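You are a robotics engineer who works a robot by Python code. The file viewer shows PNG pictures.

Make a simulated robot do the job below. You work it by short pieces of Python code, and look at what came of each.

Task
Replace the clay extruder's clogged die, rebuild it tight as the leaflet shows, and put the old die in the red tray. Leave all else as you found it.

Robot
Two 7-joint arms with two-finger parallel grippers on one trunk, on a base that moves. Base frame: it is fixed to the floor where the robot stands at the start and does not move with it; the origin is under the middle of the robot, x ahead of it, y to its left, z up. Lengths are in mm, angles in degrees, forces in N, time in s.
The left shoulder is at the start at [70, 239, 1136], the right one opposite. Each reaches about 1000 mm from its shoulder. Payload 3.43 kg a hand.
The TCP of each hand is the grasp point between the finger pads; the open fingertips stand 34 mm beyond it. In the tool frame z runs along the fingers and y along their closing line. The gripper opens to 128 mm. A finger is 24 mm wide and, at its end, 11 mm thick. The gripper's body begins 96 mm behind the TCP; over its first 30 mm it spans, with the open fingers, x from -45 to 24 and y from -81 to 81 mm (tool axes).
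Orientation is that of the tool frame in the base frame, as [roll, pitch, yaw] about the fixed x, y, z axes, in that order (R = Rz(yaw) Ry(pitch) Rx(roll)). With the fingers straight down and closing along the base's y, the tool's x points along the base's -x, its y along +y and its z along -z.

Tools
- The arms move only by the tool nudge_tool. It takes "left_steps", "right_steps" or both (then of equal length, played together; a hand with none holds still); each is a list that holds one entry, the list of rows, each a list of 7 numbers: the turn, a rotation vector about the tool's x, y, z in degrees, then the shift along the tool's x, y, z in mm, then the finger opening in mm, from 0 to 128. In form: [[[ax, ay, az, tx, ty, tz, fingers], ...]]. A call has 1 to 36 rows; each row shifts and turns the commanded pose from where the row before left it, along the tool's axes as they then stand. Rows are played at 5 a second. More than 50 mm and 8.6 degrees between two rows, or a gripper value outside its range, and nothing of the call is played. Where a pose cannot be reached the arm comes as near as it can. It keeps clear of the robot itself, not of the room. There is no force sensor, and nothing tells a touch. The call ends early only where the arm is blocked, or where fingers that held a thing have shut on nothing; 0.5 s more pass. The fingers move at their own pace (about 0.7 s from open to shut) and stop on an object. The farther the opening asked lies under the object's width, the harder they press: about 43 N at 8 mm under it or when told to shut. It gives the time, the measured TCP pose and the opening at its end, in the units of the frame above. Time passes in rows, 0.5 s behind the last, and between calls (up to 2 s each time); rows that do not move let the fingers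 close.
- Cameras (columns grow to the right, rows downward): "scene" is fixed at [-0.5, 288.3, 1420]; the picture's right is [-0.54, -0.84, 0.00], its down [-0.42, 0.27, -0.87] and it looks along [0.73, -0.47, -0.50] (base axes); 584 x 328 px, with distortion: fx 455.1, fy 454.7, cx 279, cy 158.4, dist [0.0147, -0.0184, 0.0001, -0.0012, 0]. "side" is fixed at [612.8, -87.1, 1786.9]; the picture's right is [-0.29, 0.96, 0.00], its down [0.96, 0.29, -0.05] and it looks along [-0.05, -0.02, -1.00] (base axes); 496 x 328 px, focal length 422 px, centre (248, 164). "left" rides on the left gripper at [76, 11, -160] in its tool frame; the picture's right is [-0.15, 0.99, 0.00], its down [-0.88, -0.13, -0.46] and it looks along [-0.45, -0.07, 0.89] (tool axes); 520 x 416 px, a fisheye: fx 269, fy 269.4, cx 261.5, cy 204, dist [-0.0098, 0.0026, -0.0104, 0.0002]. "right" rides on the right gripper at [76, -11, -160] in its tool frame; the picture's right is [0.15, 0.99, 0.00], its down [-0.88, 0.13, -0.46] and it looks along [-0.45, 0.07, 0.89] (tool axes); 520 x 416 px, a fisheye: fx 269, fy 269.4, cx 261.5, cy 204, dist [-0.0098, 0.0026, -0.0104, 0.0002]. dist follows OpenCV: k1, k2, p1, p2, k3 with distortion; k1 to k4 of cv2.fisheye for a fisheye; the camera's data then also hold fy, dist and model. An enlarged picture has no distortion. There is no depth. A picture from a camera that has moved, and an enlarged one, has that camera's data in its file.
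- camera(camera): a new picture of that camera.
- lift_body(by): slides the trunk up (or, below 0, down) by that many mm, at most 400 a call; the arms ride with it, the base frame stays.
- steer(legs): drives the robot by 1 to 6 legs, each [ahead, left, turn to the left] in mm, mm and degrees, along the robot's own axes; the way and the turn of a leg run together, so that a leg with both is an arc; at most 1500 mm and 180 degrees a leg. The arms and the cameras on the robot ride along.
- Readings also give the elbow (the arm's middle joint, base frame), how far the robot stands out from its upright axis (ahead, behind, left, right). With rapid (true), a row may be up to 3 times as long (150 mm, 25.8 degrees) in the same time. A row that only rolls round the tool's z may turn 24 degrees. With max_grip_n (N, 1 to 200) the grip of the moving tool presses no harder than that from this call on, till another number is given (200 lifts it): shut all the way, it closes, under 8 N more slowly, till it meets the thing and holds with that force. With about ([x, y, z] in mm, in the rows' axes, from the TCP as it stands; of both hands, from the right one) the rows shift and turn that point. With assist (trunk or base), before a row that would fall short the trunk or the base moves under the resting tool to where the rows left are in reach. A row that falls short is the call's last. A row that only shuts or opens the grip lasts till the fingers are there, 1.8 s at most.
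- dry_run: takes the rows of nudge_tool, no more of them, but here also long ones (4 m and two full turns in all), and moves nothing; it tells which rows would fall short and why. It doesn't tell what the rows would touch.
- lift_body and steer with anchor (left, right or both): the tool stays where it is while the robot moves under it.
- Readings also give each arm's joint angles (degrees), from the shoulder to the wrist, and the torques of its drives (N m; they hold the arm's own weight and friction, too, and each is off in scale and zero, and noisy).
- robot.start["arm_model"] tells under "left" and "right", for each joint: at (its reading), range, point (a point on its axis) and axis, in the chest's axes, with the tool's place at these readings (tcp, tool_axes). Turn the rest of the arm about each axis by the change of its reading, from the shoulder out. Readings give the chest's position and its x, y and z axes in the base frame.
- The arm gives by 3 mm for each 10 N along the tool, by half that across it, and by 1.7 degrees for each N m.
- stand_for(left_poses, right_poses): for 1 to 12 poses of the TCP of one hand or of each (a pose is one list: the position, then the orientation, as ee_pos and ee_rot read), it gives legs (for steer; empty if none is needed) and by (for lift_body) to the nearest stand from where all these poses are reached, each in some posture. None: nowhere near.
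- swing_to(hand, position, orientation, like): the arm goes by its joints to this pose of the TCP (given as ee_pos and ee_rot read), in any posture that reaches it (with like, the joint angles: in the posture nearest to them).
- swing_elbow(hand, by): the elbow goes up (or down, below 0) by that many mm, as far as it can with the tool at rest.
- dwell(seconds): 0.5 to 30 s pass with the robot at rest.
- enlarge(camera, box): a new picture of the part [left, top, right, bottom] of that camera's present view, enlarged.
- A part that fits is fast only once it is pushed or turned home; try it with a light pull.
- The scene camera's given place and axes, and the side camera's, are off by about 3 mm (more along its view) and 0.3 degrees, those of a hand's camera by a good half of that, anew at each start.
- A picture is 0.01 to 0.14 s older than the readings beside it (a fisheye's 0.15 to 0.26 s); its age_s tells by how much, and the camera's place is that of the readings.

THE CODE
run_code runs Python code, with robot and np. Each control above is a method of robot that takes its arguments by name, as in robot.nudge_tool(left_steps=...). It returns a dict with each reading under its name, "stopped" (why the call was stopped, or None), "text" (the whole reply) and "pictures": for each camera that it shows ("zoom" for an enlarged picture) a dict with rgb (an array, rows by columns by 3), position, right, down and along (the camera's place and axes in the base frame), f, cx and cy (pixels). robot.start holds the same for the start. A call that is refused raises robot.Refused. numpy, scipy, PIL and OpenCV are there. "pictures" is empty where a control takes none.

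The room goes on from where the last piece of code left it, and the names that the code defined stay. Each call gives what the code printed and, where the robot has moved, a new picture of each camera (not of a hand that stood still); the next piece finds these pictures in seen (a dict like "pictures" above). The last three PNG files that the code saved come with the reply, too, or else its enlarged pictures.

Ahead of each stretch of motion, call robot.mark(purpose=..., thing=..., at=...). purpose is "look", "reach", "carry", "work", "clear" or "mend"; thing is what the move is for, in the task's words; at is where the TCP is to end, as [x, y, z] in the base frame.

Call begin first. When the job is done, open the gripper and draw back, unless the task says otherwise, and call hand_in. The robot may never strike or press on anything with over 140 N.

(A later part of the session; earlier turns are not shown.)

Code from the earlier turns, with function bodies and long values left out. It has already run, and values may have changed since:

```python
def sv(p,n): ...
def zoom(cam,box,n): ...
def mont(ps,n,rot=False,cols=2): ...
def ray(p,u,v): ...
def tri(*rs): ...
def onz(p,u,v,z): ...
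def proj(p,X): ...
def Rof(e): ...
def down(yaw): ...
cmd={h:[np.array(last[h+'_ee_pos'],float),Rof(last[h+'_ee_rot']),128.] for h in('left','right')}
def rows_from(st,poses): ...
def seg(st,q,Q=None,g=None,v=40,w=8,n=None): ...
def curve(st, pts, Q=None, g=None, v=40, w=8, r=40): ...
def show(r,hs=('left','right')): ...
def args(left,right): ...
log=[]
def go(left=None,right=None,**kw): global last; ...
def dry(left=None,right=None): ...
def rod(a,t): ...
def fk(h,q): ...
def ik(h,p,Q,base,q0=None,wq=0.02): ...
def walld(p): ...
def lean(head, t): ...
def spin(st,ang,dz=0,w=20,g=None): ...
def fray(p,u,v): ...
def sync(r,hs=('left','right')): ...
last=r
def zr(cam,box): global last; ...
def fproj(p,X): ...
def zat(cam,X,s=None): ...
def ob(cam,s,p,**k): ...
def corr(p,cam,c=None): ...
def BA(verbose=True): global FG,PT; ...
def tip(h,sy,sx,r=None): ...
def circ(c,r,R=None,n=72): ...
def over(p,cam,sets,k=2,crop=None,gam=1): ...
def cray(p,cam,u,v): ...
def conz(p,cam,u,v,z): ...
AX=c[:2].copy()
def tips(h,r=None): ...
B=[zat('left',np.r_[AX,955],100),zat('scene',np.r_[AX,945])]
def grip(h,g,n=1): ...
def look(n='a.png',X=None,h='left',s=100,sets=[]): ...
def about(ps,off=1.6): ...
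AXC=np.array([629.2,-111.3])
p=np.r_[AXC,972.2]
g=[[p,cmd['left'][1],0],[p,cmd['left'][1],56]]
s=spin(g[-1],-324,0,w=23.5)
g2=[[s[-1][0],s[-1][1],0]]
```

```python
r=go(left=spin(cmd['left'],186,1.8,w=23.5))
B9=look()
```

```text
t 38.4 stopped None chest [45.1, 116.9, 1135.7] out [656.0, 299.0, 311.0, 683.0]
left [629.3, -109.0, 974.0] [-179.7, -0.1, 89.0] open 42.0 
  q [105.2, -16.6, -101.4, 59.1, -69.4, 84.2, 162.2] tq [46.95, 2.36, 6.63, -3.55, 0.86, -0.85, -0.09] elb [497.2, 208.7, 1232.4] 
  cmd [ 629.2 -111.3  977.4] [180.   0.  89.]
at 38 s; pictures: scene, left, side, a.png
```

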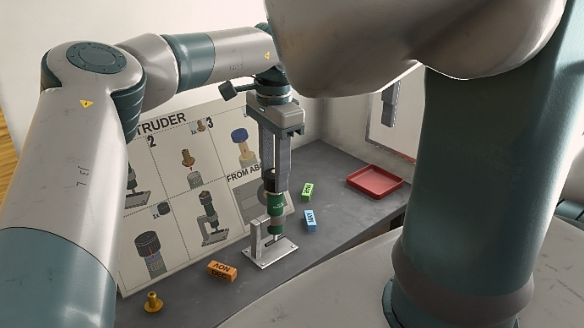

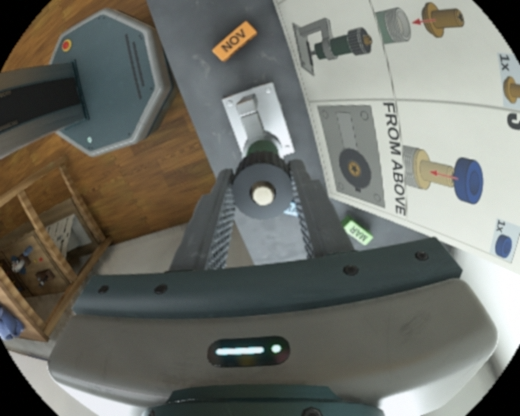

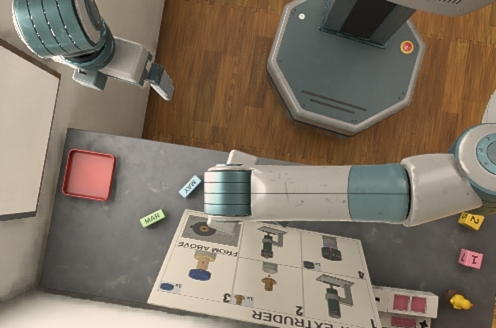

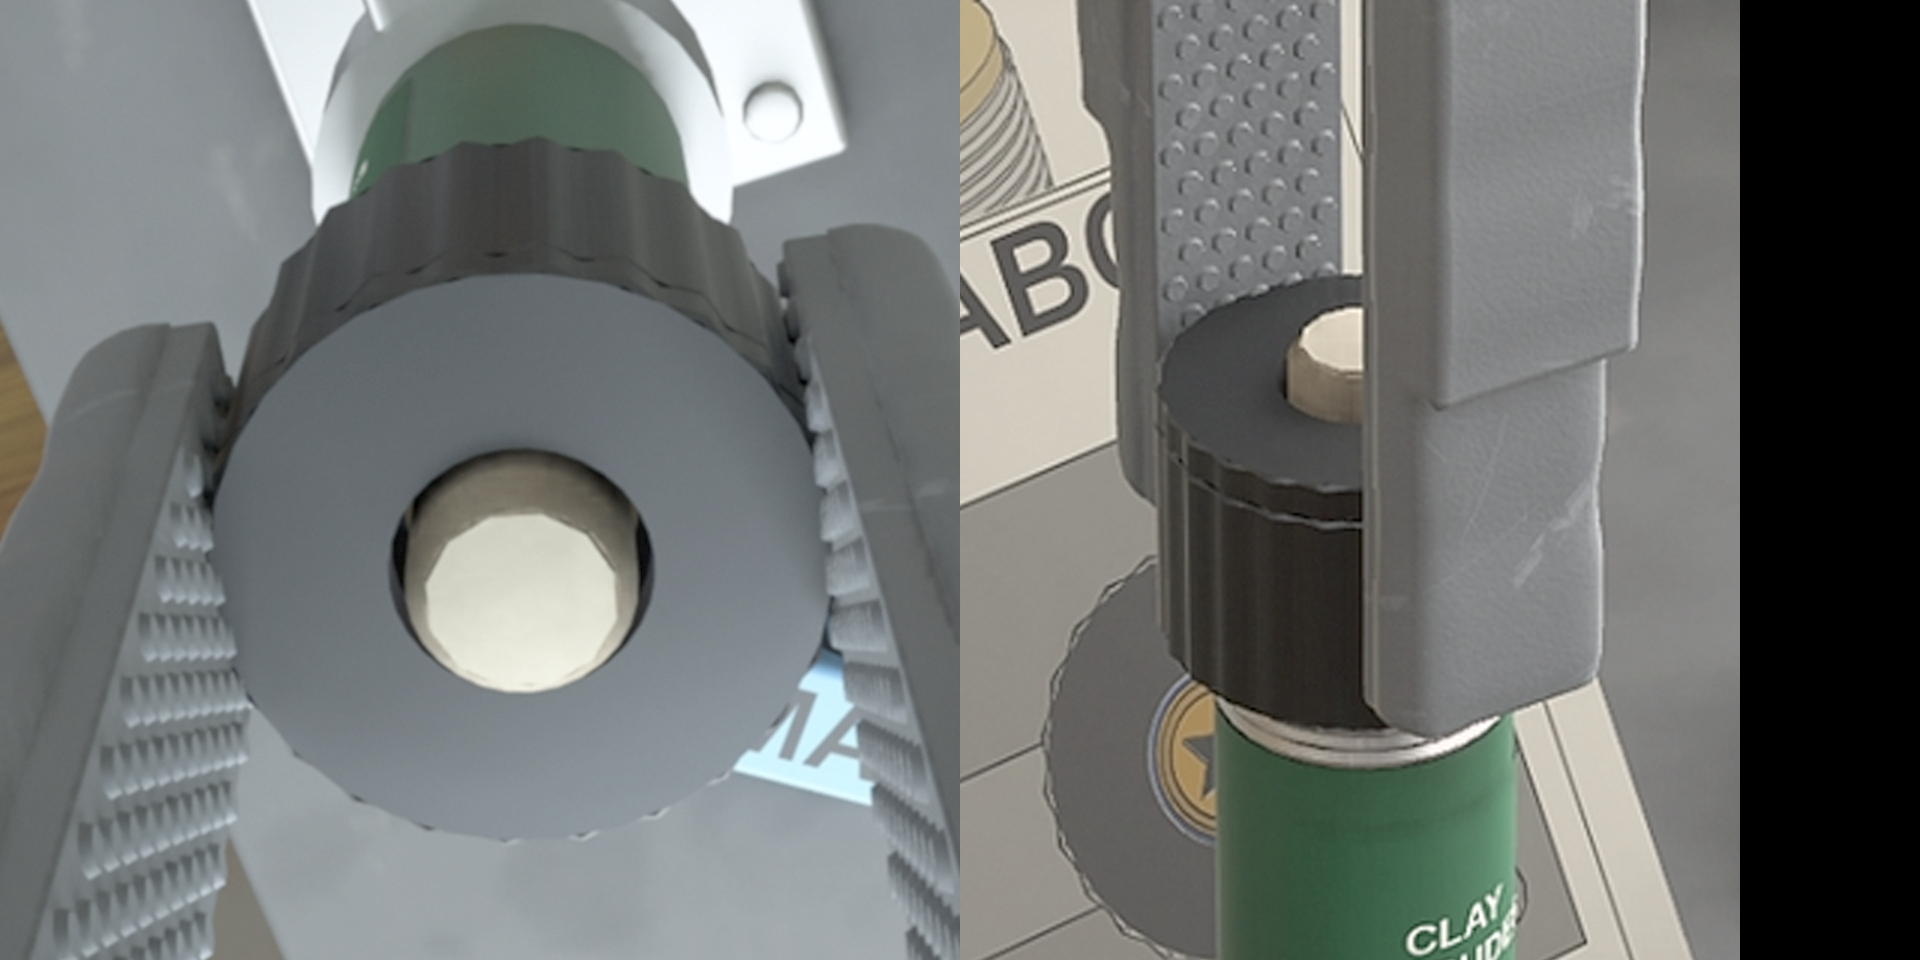

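```python
def unstroke(z):
    p=np.r_[AXC,z]
    g=[[p,cmd['left'][1],0],[p,cmd['left'][1],56]]
    s=spin(g[-1],-324,0,w=23.5)
    g2=[[s[-1][0],s[-1][1],0]]
    return go(left=g+s+g2+spin(g2[-1],324,5.0,w=23.5))
r=unstroke(974.1)
B10=look()
```

```text
t 46.2 stopped None chest [44.4, 117.9, 1135.9] out [655.0, 299.0, 311.0, 683.0]
left [628.8, -109.5, 980.2] [-179.9, -0.2, 89.2] open 42.4 
  q [105.4, -16.8, -100.7, 58.7, -69.7, 85.1, 162.5] tq [41.24, 2.85, 4.06, -3.32, 0.11, -0.26, -0.09] elb [496.0, 207.7, 1237.6] 
  cmd [ 629.2 -111.3  979.1] [180.   0.  89.]
at 46 s; pictures: scene, left, side, a.png
```

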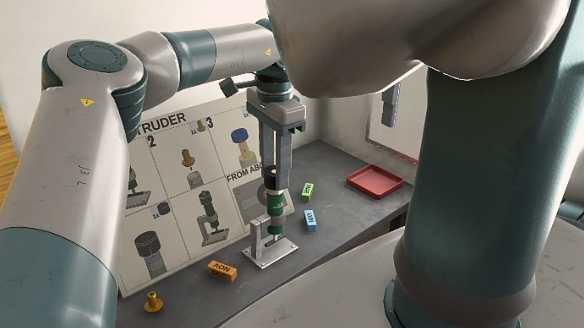

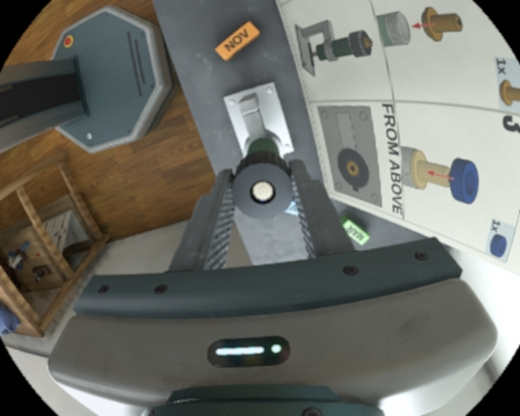

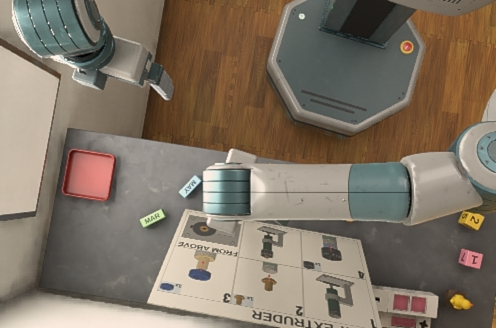

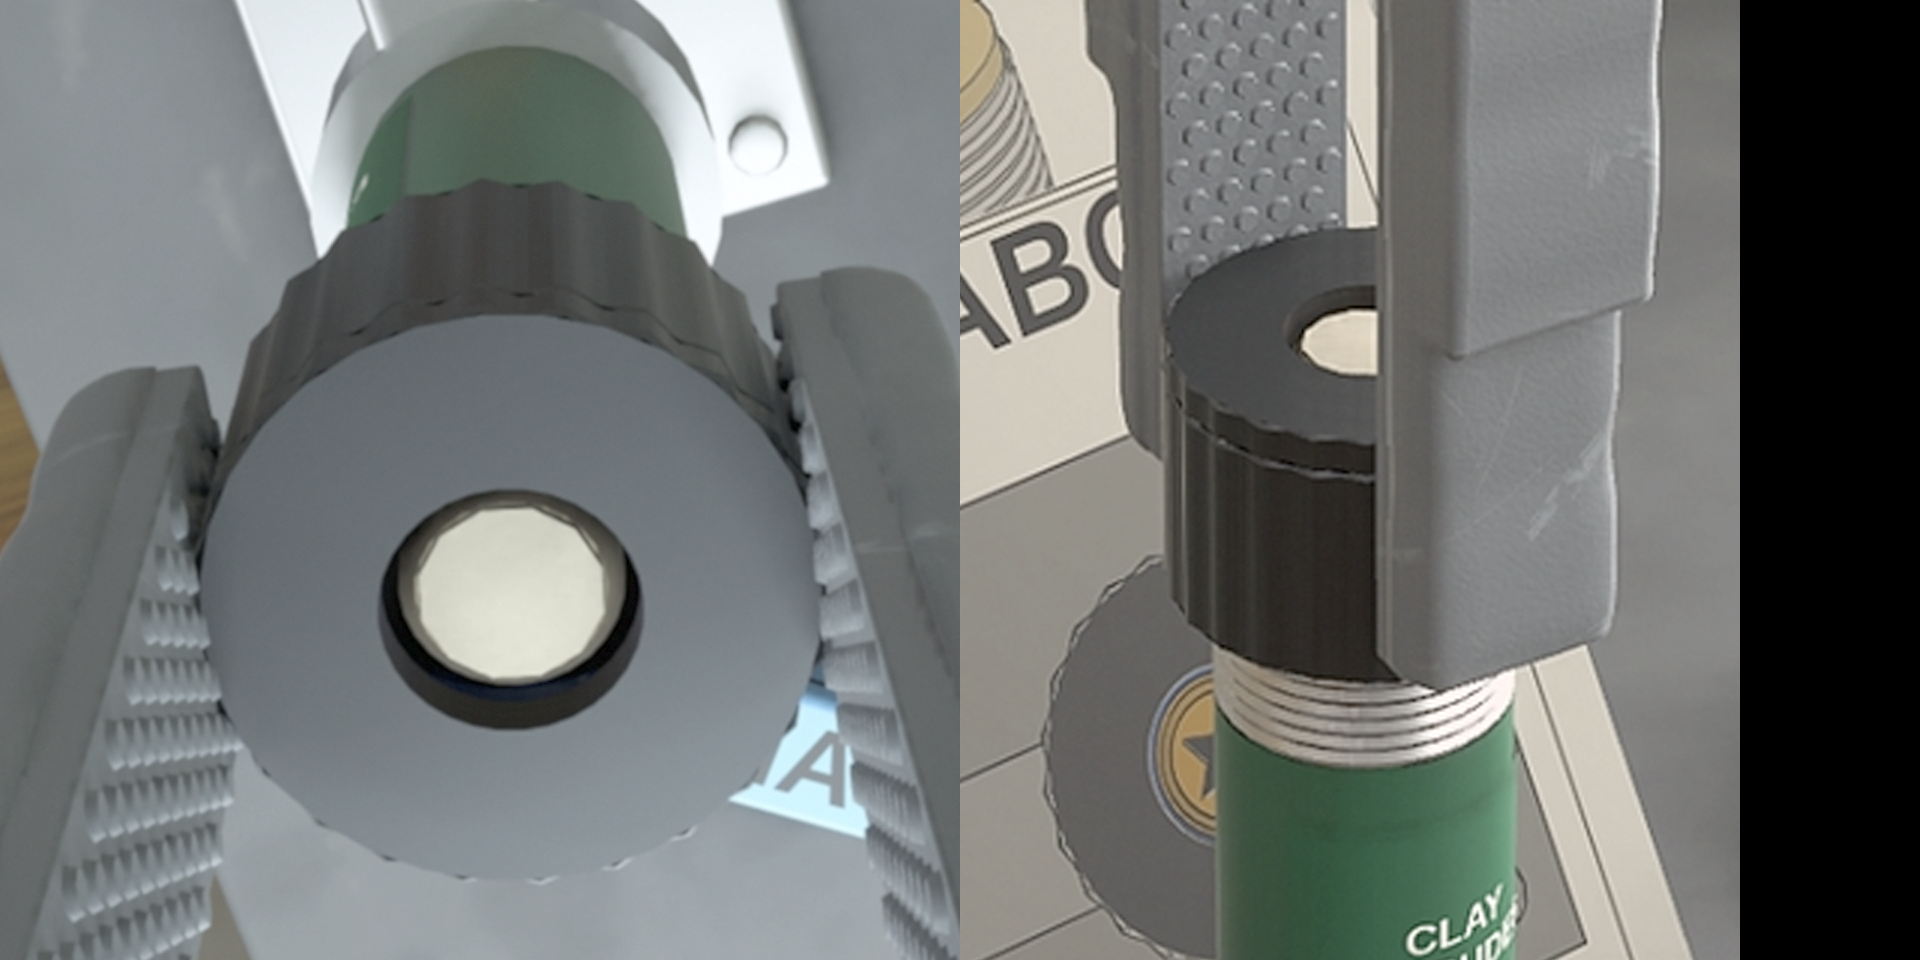

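```python
CS=np.array([580,90.])
robot.mark(purpose='carry',thing="extruder's cap, to a free spot on the table",at=[*CS,819])
a=seg(cmd['left'],np.r_[AXC+[.3,.5],985])
a+=seg(a[-1],np.r_[AXC+[.3,.5],1015],n=2)
b=curve(a[-1],[np.r_[AXC,1035],[592,40,1020],np.r_[CS,900],np.r_[CS,828]],down(238),v=42,r=50)
d=dry(left=a+b)
if 'every row' in d['text']: r=go(left=a+b)
E=[zat('scene',np.r_[AX,945]),zat('side',np.r_[AX,950]),zat('scene',np.r_[CS,800]),zat('left',np.r_[CS,800],140)]
mont([over(E[0],'scene',[],3,[160,0,420,320],gam=.8),over(E[1],'side',[],3,[120,0,380,320]),over(E[2],'scene',[],3,[160,0,420,320],gam=.7),over(E[3],'left',[],2,[60,20,450,500],gam=.8)],'a.png')
```

```text
every row is in reach
t 47.6 stopped stopped in row 5 (left hand): the held thing left the tool; the commanded pose is now the measured one chest [43.3, 118.6, 1136.1] out [653.0, 299.0, 311.0, 683.0]
left [626.6, -99.2, 1030.2] [180.0, 0.0, 87.1] open 0.1 
  q [109.1, -15.2, -98.1, 59.1, -67.7, 88.5, 159.8] tq [40.55, 3.82, 4.45, -3.54, 0.19, -0.25, -0.2] elb [495.5, 215.9, 1264.7] 
  cmd [580.  90. 828.] [180.   0.  58.]
t: 47.6
left_ee_pos: [626.6, -99.2, 1030.2]
left_ee_rot: [180.0, 0.0, 87.1]
left_opening: 0.1
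left_joint angles: [109.1, -15.2, -98.1, 59.1, -67.7, 88.5, 159.8]
left_joint torques: [40.55, 3.82, 4.45, -3.54, 0.19, -0.25, -0.2]
left_elbow: [495.5, 215.9, 1264.7]
right_ee_pos: [502.1, -332.0, 1113.1]
right_ee_rot: [180.0, -0.1, 179.9]
right_opening: 127.8
right_joint angles: [-12.2, 123.0, 21.5, 111.3, 122.4, -84.4, 29.5]
right_joint torques: [11.28, 15.53, 8.14, -5.15, -0.14, -0.04, -0.14]
right_elbow: [190.3, -471.6, 1366.9]
left joints allow a turn about the tool's z of: [330.0, -10.0]
trunk travel left (down, up): [-617.0, 323.0]
robot x, y, heading: [37.4, 121.0, 0.4]
stands out: [653.0, 299.0, 311.0, 683.0]
chest position: [43.3, 118.6, 1136.1]
chest axes: [[1.0, -0.0002, -0.0036], [0.0002, 1.0, 0.0022], [0.0036, -0.0022, 1.0]]
stopped in row 5 (left hand): the held thing left the tool; the commanded pose is now the measured one
Traceback (most recent call last):
  File "code26", line 8, in <module>
    E=[zat('scene',np.r_[AX,945]),zat('side',np.r_[AX,950]),zat('scene',np.r_[CS,800]),zat('left',np.r_[CS,800],140)]
                                                                                       ~~~^^^^^^^^^^^^^^^^^^^^^^^^^^
  File "code11", line 16, in zat
    return zr(cam,[int(round(x)) for x in(u-w/2,v-h/2,u+w/2,v+h/2)])
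  File "code11", line 3, in zr
    r=robot.enlarge(camera=cam,box=box); p=r['pictures']['zoom']
Refused: -57 is not a number from 0 to 416
at 48 s; pictures: scene, left, side, 117_zoom.png, 118_zoom.png, 119_zoom.png
```

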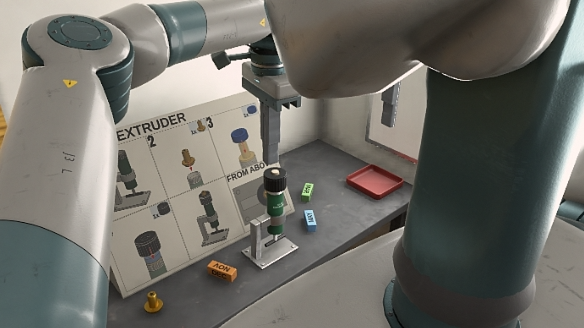

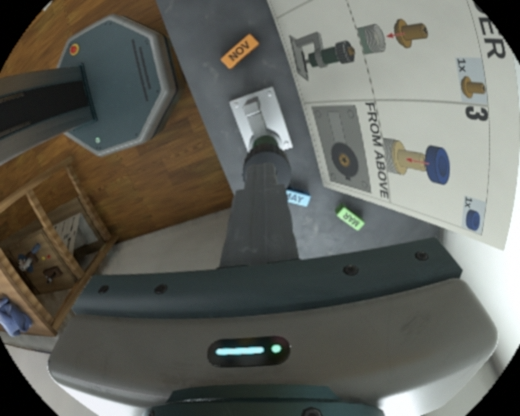

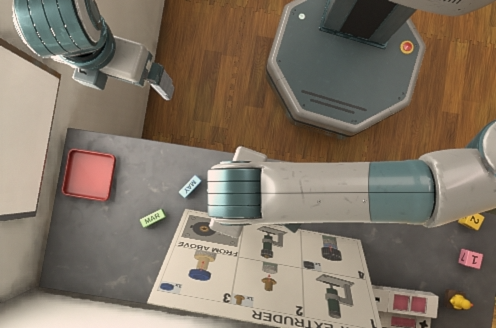

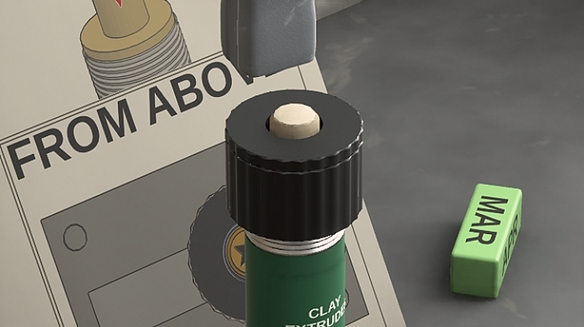

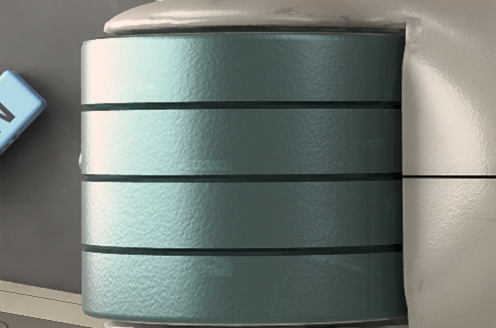

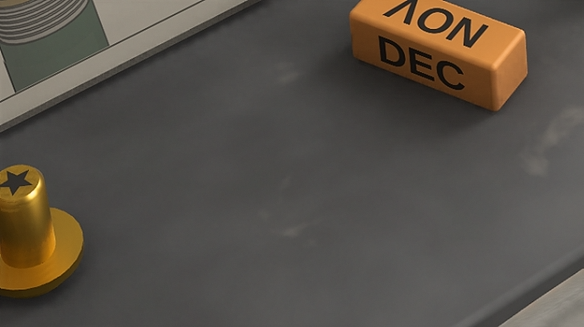

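```python
sync(last,['left']);cmd['left'][2]=0
E0=zat('scene',np.r_[AX,945])
mont([over(x,'scene',[],4,[200,60,390,300],gam=.7) for x in (B[1],B9[1],B10[1],E0)],'a.png')
E1=zat('left',np.r_[AX,960]);E2=zat('right',np.r_[AX,960])
mont([E1,E2],'b.png')
print(log[-2]['text'])
```

```text
t: 46.2
left_ee_pos: [628.8, -109.5, 980.2]
left_ee_rot: [-179.9, -0.2, 89.2]
left_opening: 42.4
left_joint angles: [105.4, -16.8, -100.7, 58.7, -69.7, 85.1, 162.5]
left_joint torques: [41.24, 2.85, 4.06, -3.32, 0.11, -0.26, -0.09]
left_elbow: [496.0, 207.7, 1237.6]
right_ee_pos: [502.1, -332.6, 1112.8]
right_ee_rot: [180.0, -0.1, 179.9]
right_opening: 127.8
right_joint angles: [-12.2, 123.0, 21.5, 111.3, 122.3, -84.4, 29.5]
right_joint torques: [11.8, 15.82, 7.99, -4.09, -0.04, -0.01, -0.1]
right_elbow: [190.3, -471.6, 1366.9]
left joints allow a turn about the tool's z of: [330.0, -10.0]
trunk travel left (down, up): [-616.0, 324.0]
robot x, y, heading: [37.4, 121.0, 0.4]
stands out: [655.0, 299.0, 311.0, 683.0]
chest position: [44.4, 117.9, 1135.9]
chest axes: [[1.0, -0.0002, -0.0036], [0.0002, 1.0, 0.0027], [0.0036, -0.0027, 1.0]]
at 48 s; pictures: a.png, b.png
```

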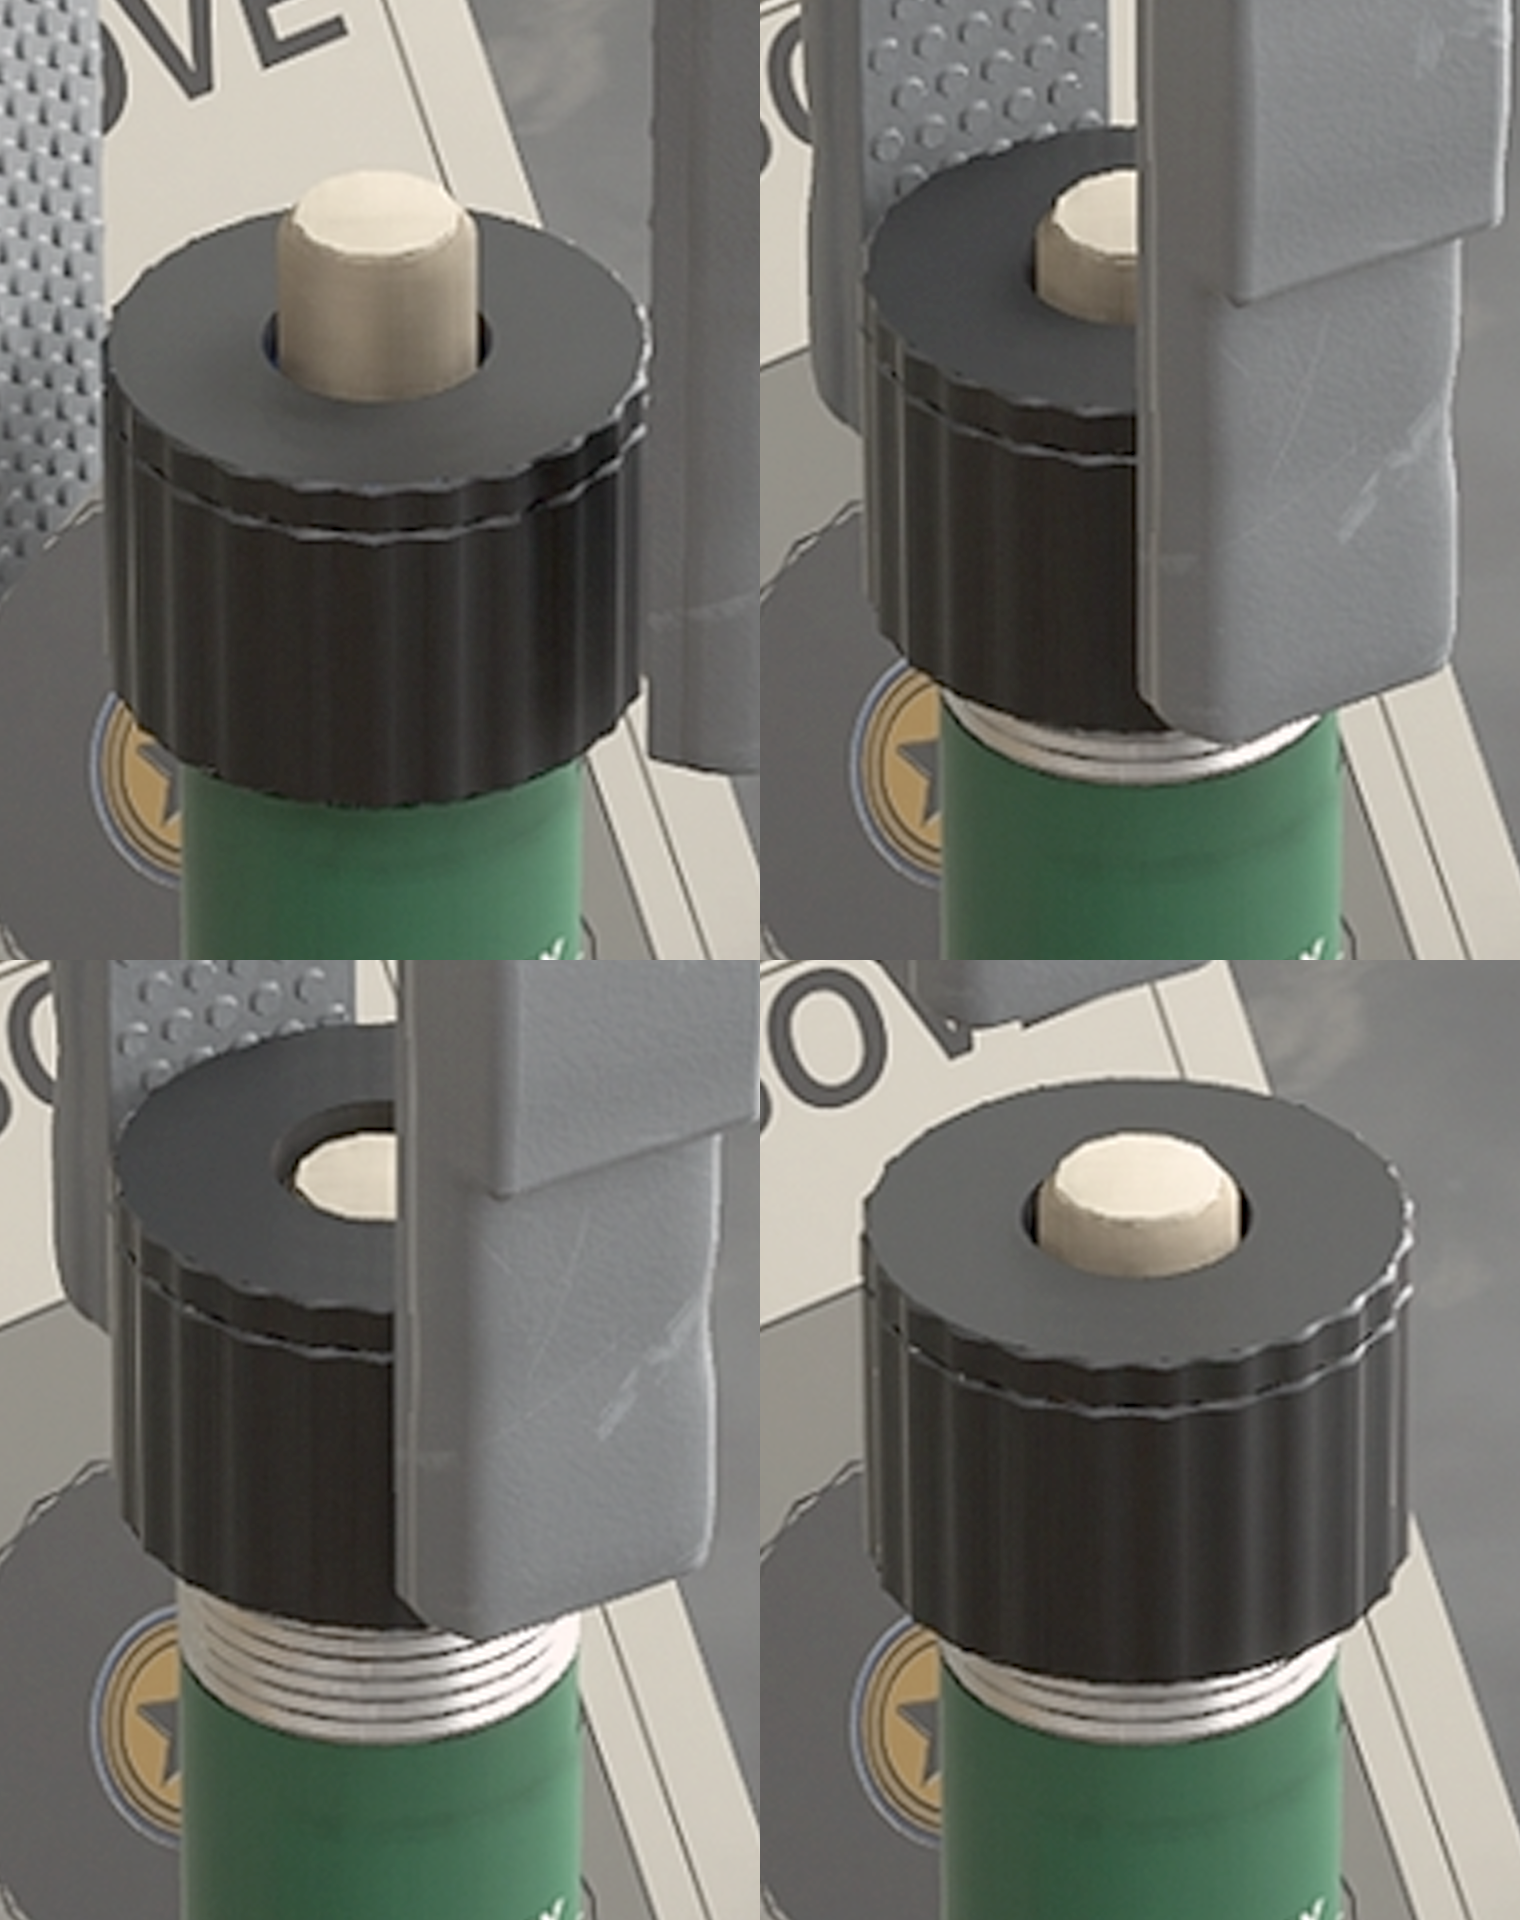

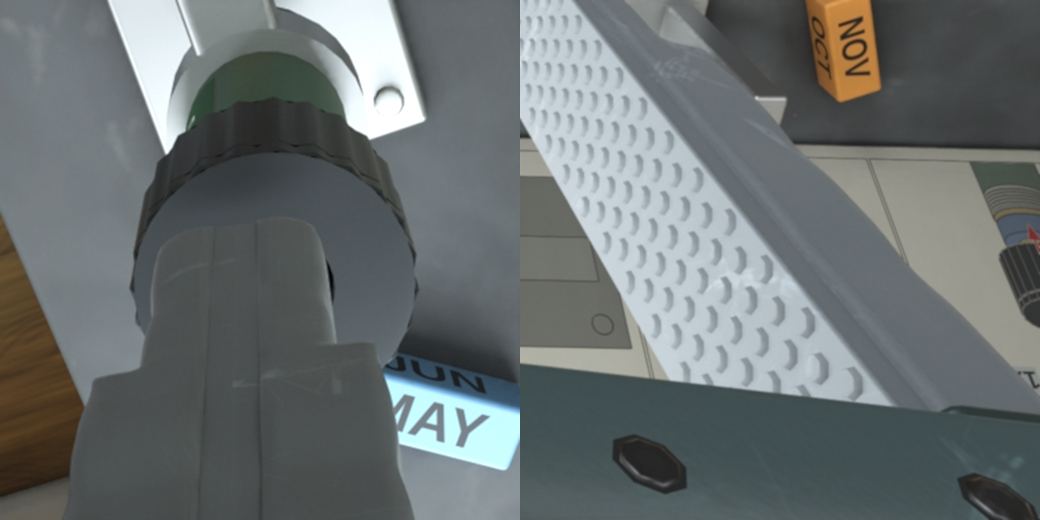

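```python
AXC=np.array([629.3,-110.0])
robot.mark(purpose='mend',thing="extruder's cap",at=[*AXC,975])
a=curve(cmd['left'],[np.r_[AXC,1012]],down(190),60,w=8.4)
a=seg(cmd['left'],np.r_[AXC,1012],down(190),60,w=8.4)
b=seg(a[-1],np.r_[AXC,974.5],down(148),56,w=8.4)
r=go(left=a+b)
def tool(X,r=None,h='left'):
    r=r or last;return Rof(r[h+'_ee_rot']).inv().apply(np.array(X)-r[h+'_ee_pos'])
def world(x,r=None,h='left'):
    r=r or last;return Rof(r[h+'_ee_rot']).apply(x)+r[h+'_ee_pos']
B11=look(sets=[tips('left'),circ(world([0,0,8]),22),circ(world([0,0,8]),9)])
```

```text
t 51.2 stopped None chest [43.7, 117.5, 1135.6] out [673.0, 299.0, 311.0, 683.0]
left [630.7, -108.9, 974.6] [-179.7, 0.4, -31.8] open 57.0 
  q [100.3, -16.4, -93.0, 58.4, -78.6, 90.4, 42.7] tq [40.03, 1.32, 4.46, -1.76, 0.06, -0.35, -0.18] elb [502.7, 208.6, 1206.6] 
  cmd [ 629.3 -110.   974.5] [180.   0. -32.]
at 51 s; pictures: scene, left, side, a.png
```

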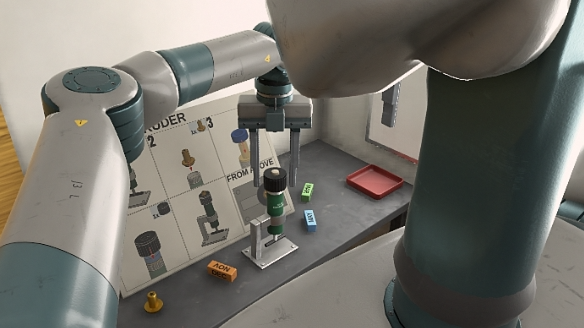

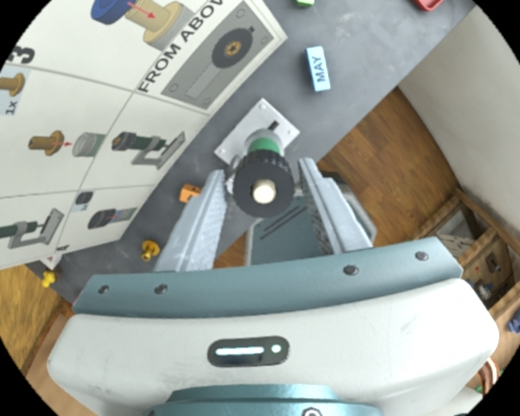

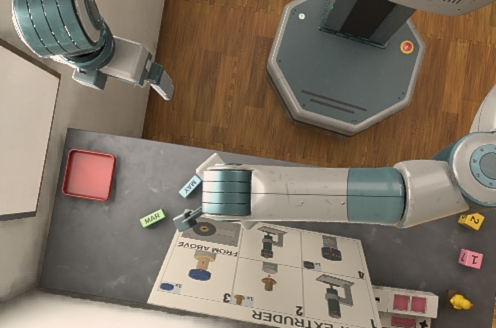

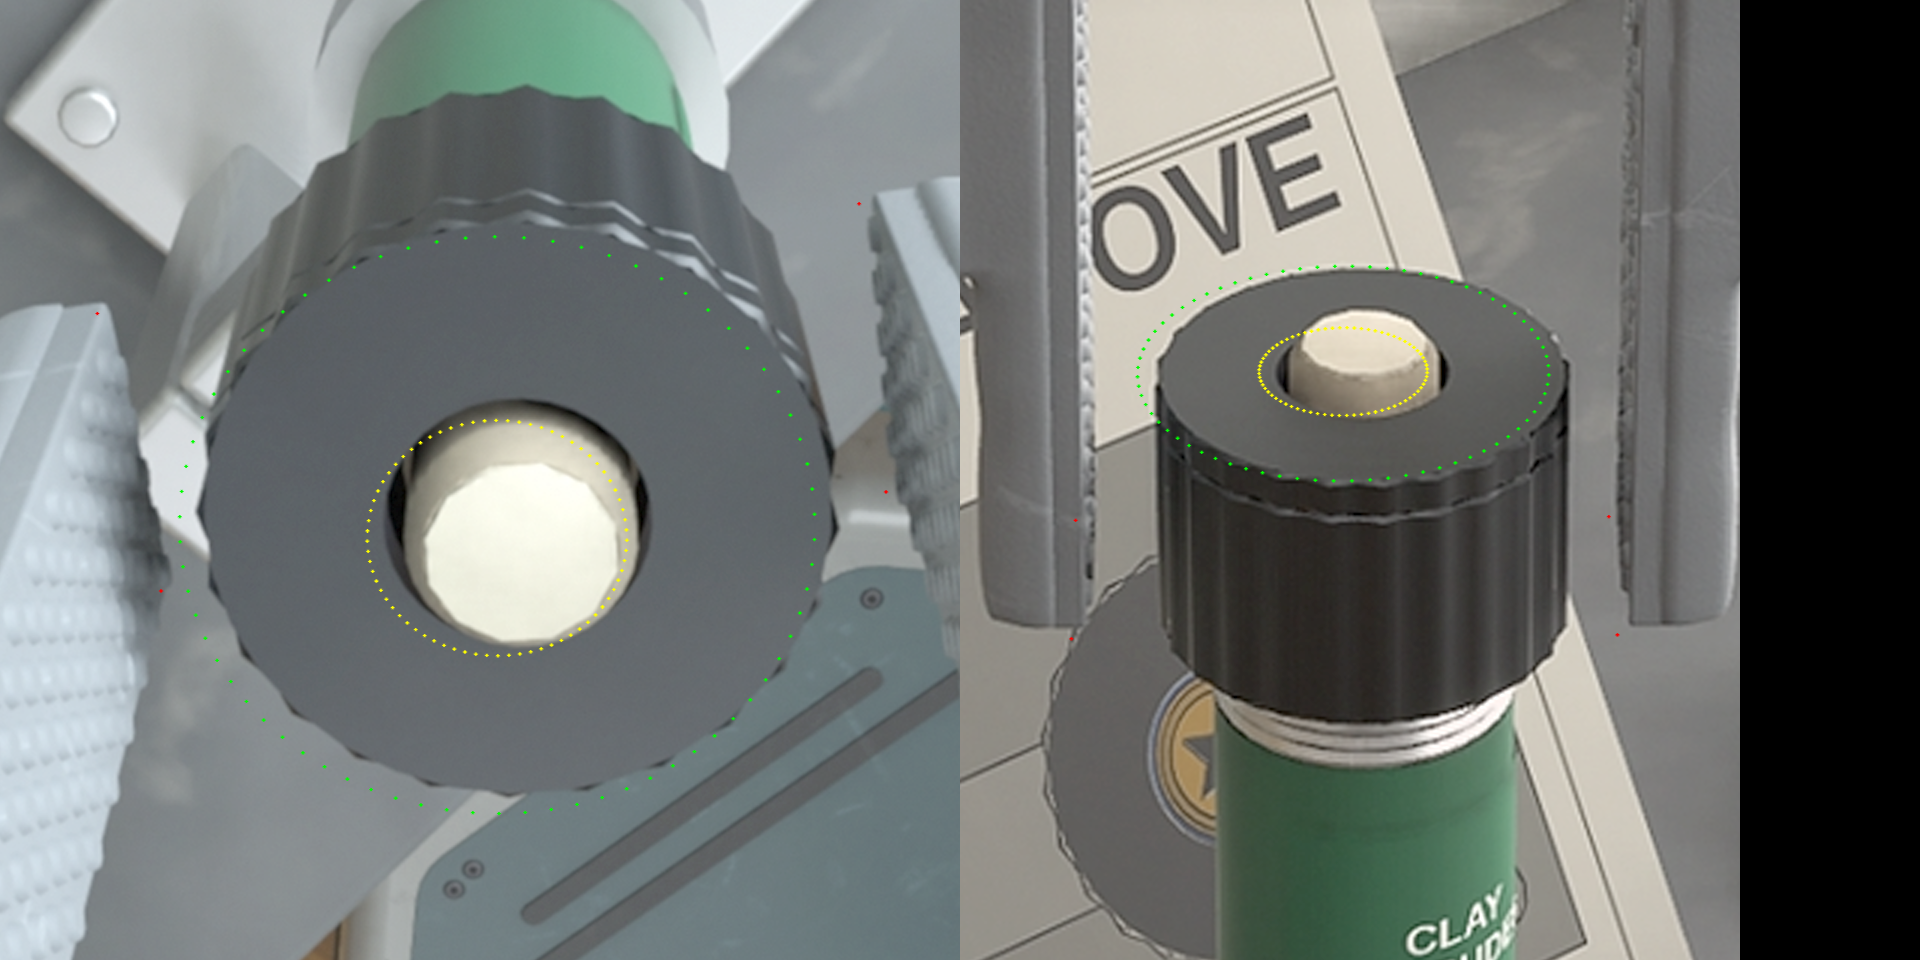

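```python
AXC=np.array([629.0,-110.5])
p=np.r_[AXC,974.3];R=cmd['left'][1]
g=[[p,R,56],[p,R,0]]
r=go(left=g+spin(g[-1],90,5,w=15))
B12=look()
```

```text
t 53.7 stopped None chest [43.5, 117.7, 1135.6] out [662.0, 299.0, 311.0, 683.0]
left [628.7, -110.8, 980.4] [-179.9, 0.1, 57.9] open 42.8 
  q [103.5, -16.4, -97.7, 58.9, -73.1, 86.9, 132.0] tq [40.35, 2.29, 4.14, -3.13, 0.18, -0.2, -0.11] elb [500.7, 208.0, 1226.0] 
  cmd [ 629.  -110.5  979.3] [180.   0.  58.]
at 54 s; pictures: scene, left, side, a.png
```

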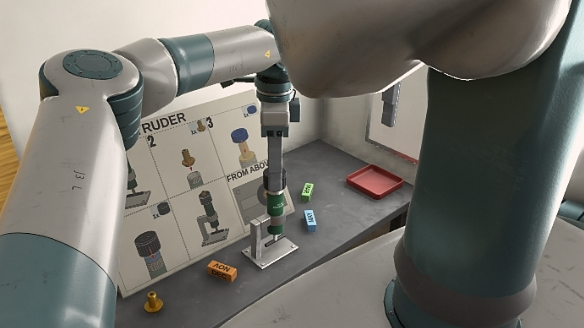

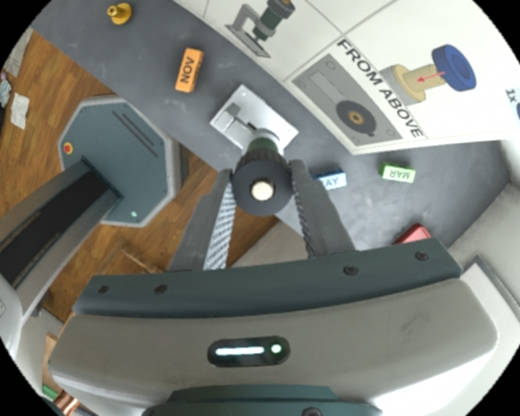

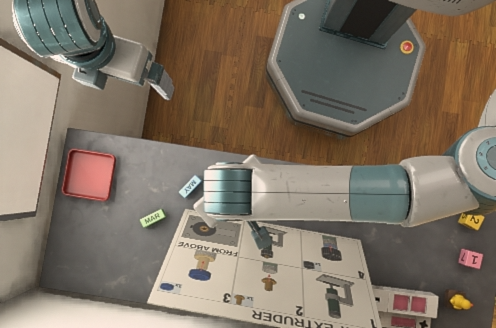

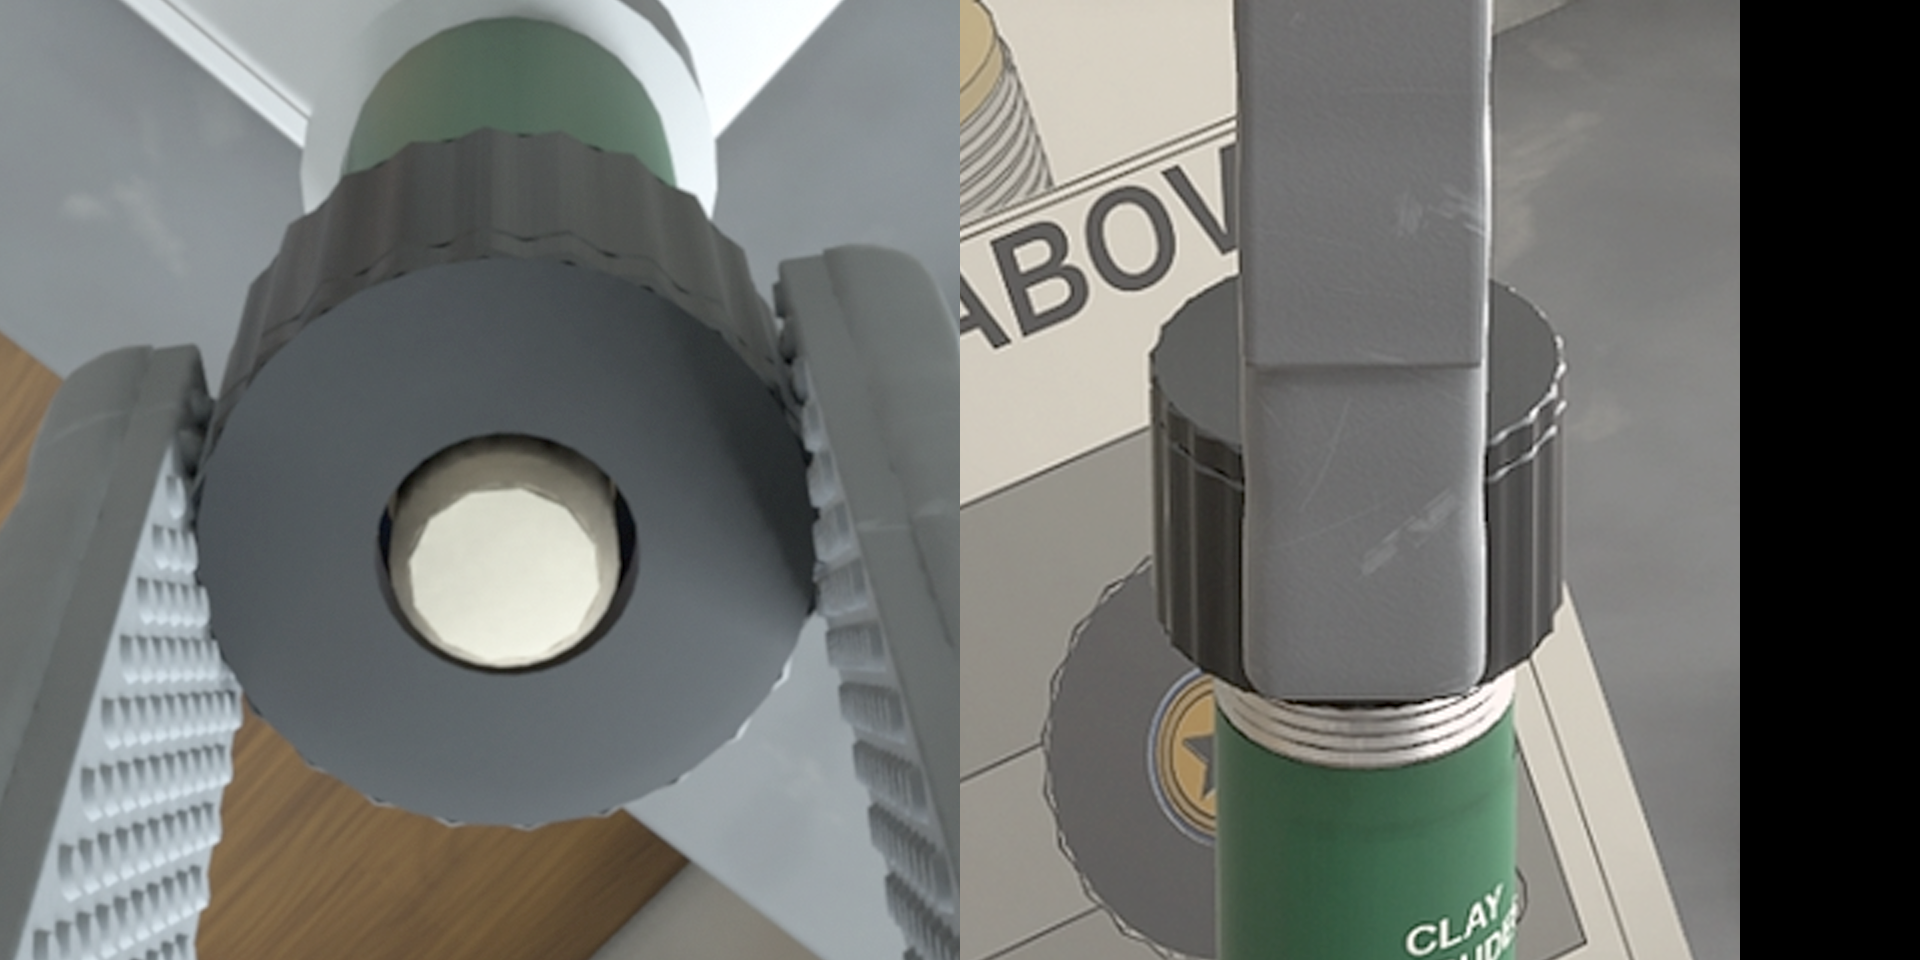

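```python
r=go(left=seg(cmd['left'],cmd['left'][0]+[-.15,-.25,9],down(258),n=4))
B13=look()
```

```text
t 55.2 stopped None chest [43.8, 117.6, 1135.5] out [659.0, 299.0, 311.0, 683.0]
left [629.8, -110.3, 988.4] [-179.8, -0.1, 77.8] open 42.8 
  q [104.9, -16.9, -98.7, 57.8, -71.0, 86.9, 151.0] tq [40.24, 2.86, 4.55, -3.29, 0.19, -0.22, -0.17] elb [498.1, 205.8, 1235.8] 
  cmd [ 628.9 -110.8  988.3] [180.   0.  78.]
at 55 s; pictures: scene, left, side, a.png
```

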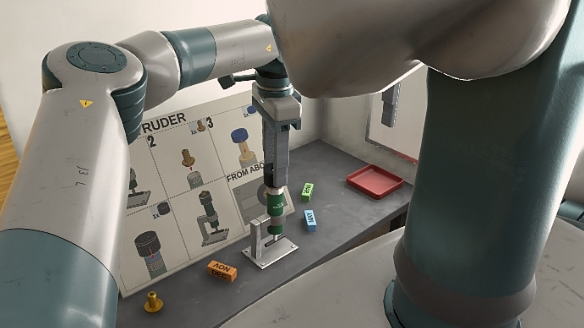

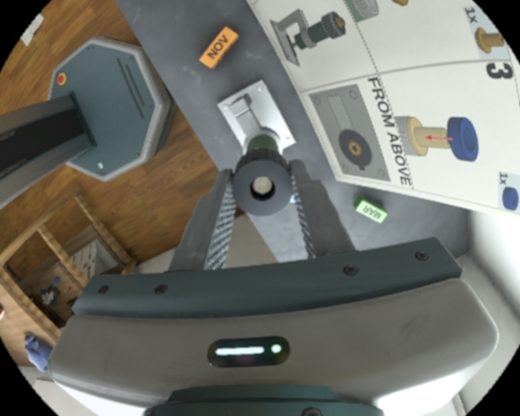

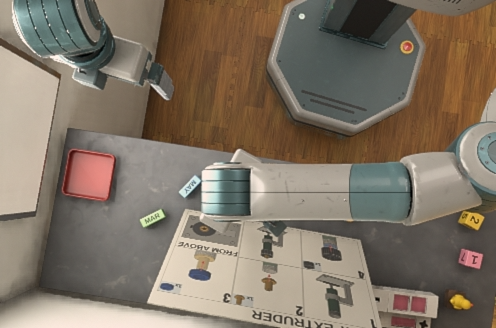

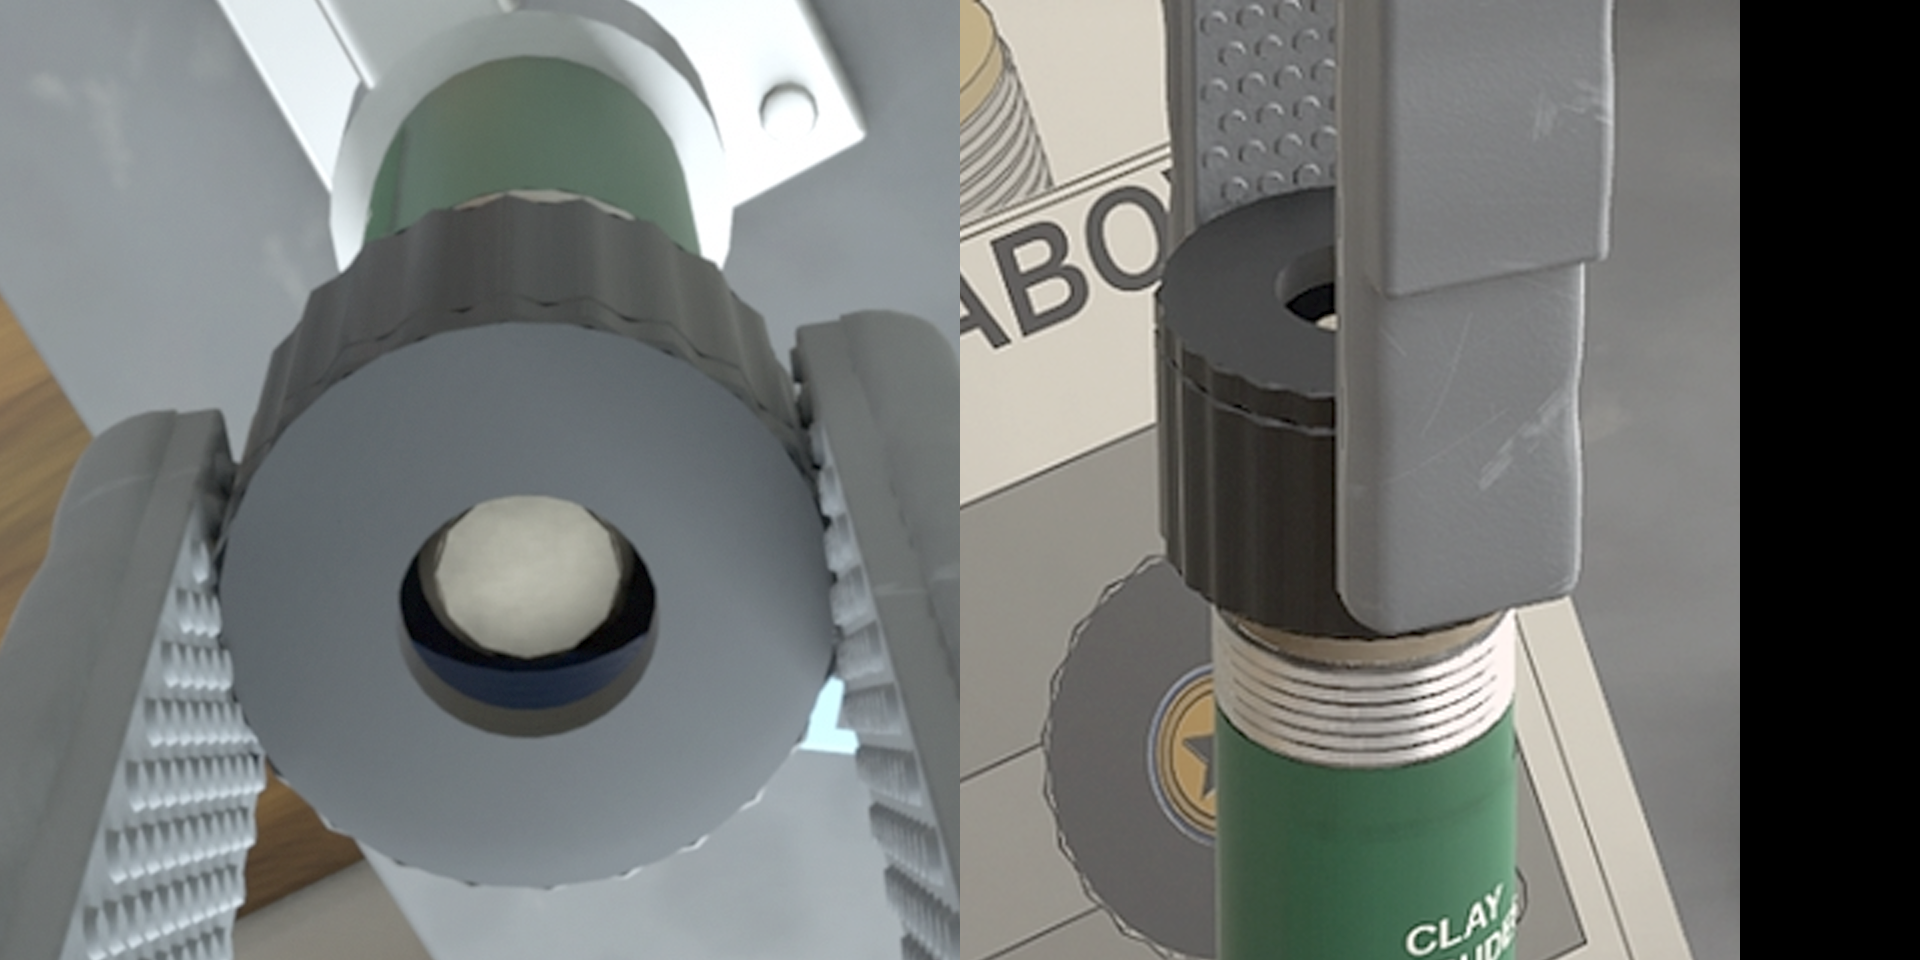

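```python
robot.mark(purpose='carry',thing="extruder's cap, off the barrel",at=[*AXC,1004])
r=go(left=seg(cmd['left'],cmd['left'][0]+[0,0,15],down(262),n=4))
B14=look()
mont([over(B13[0],'left',[],4,[200,240,370,410],gam=.45),over(B14[0],'left',[],4,[200,270,370,440],gam=.45)],'b.png')
```

```text
t 56.3 stopped None chest [43.7, 117.5, 1135.5] out [657.0, 299.0, 311.0, 683.0]
left [629.4, -109.5, 1003.5] [-179.9, -0.2, 81.8] open 42.8 
  q [106.3, -16.9, -98.3, 57.4, -70.1, 87.7, 154.6] tq [41.07, 2.97, 4.49, -3.72, 0.2, -0.21, -0.11] elb [496.4, 202.8, 1245.4] 
  cmd [ 628.9 -110.8 1003.3] [180.   0.  82.]
at 56 s; pictures: scene, left, side, a.png, b.png
```

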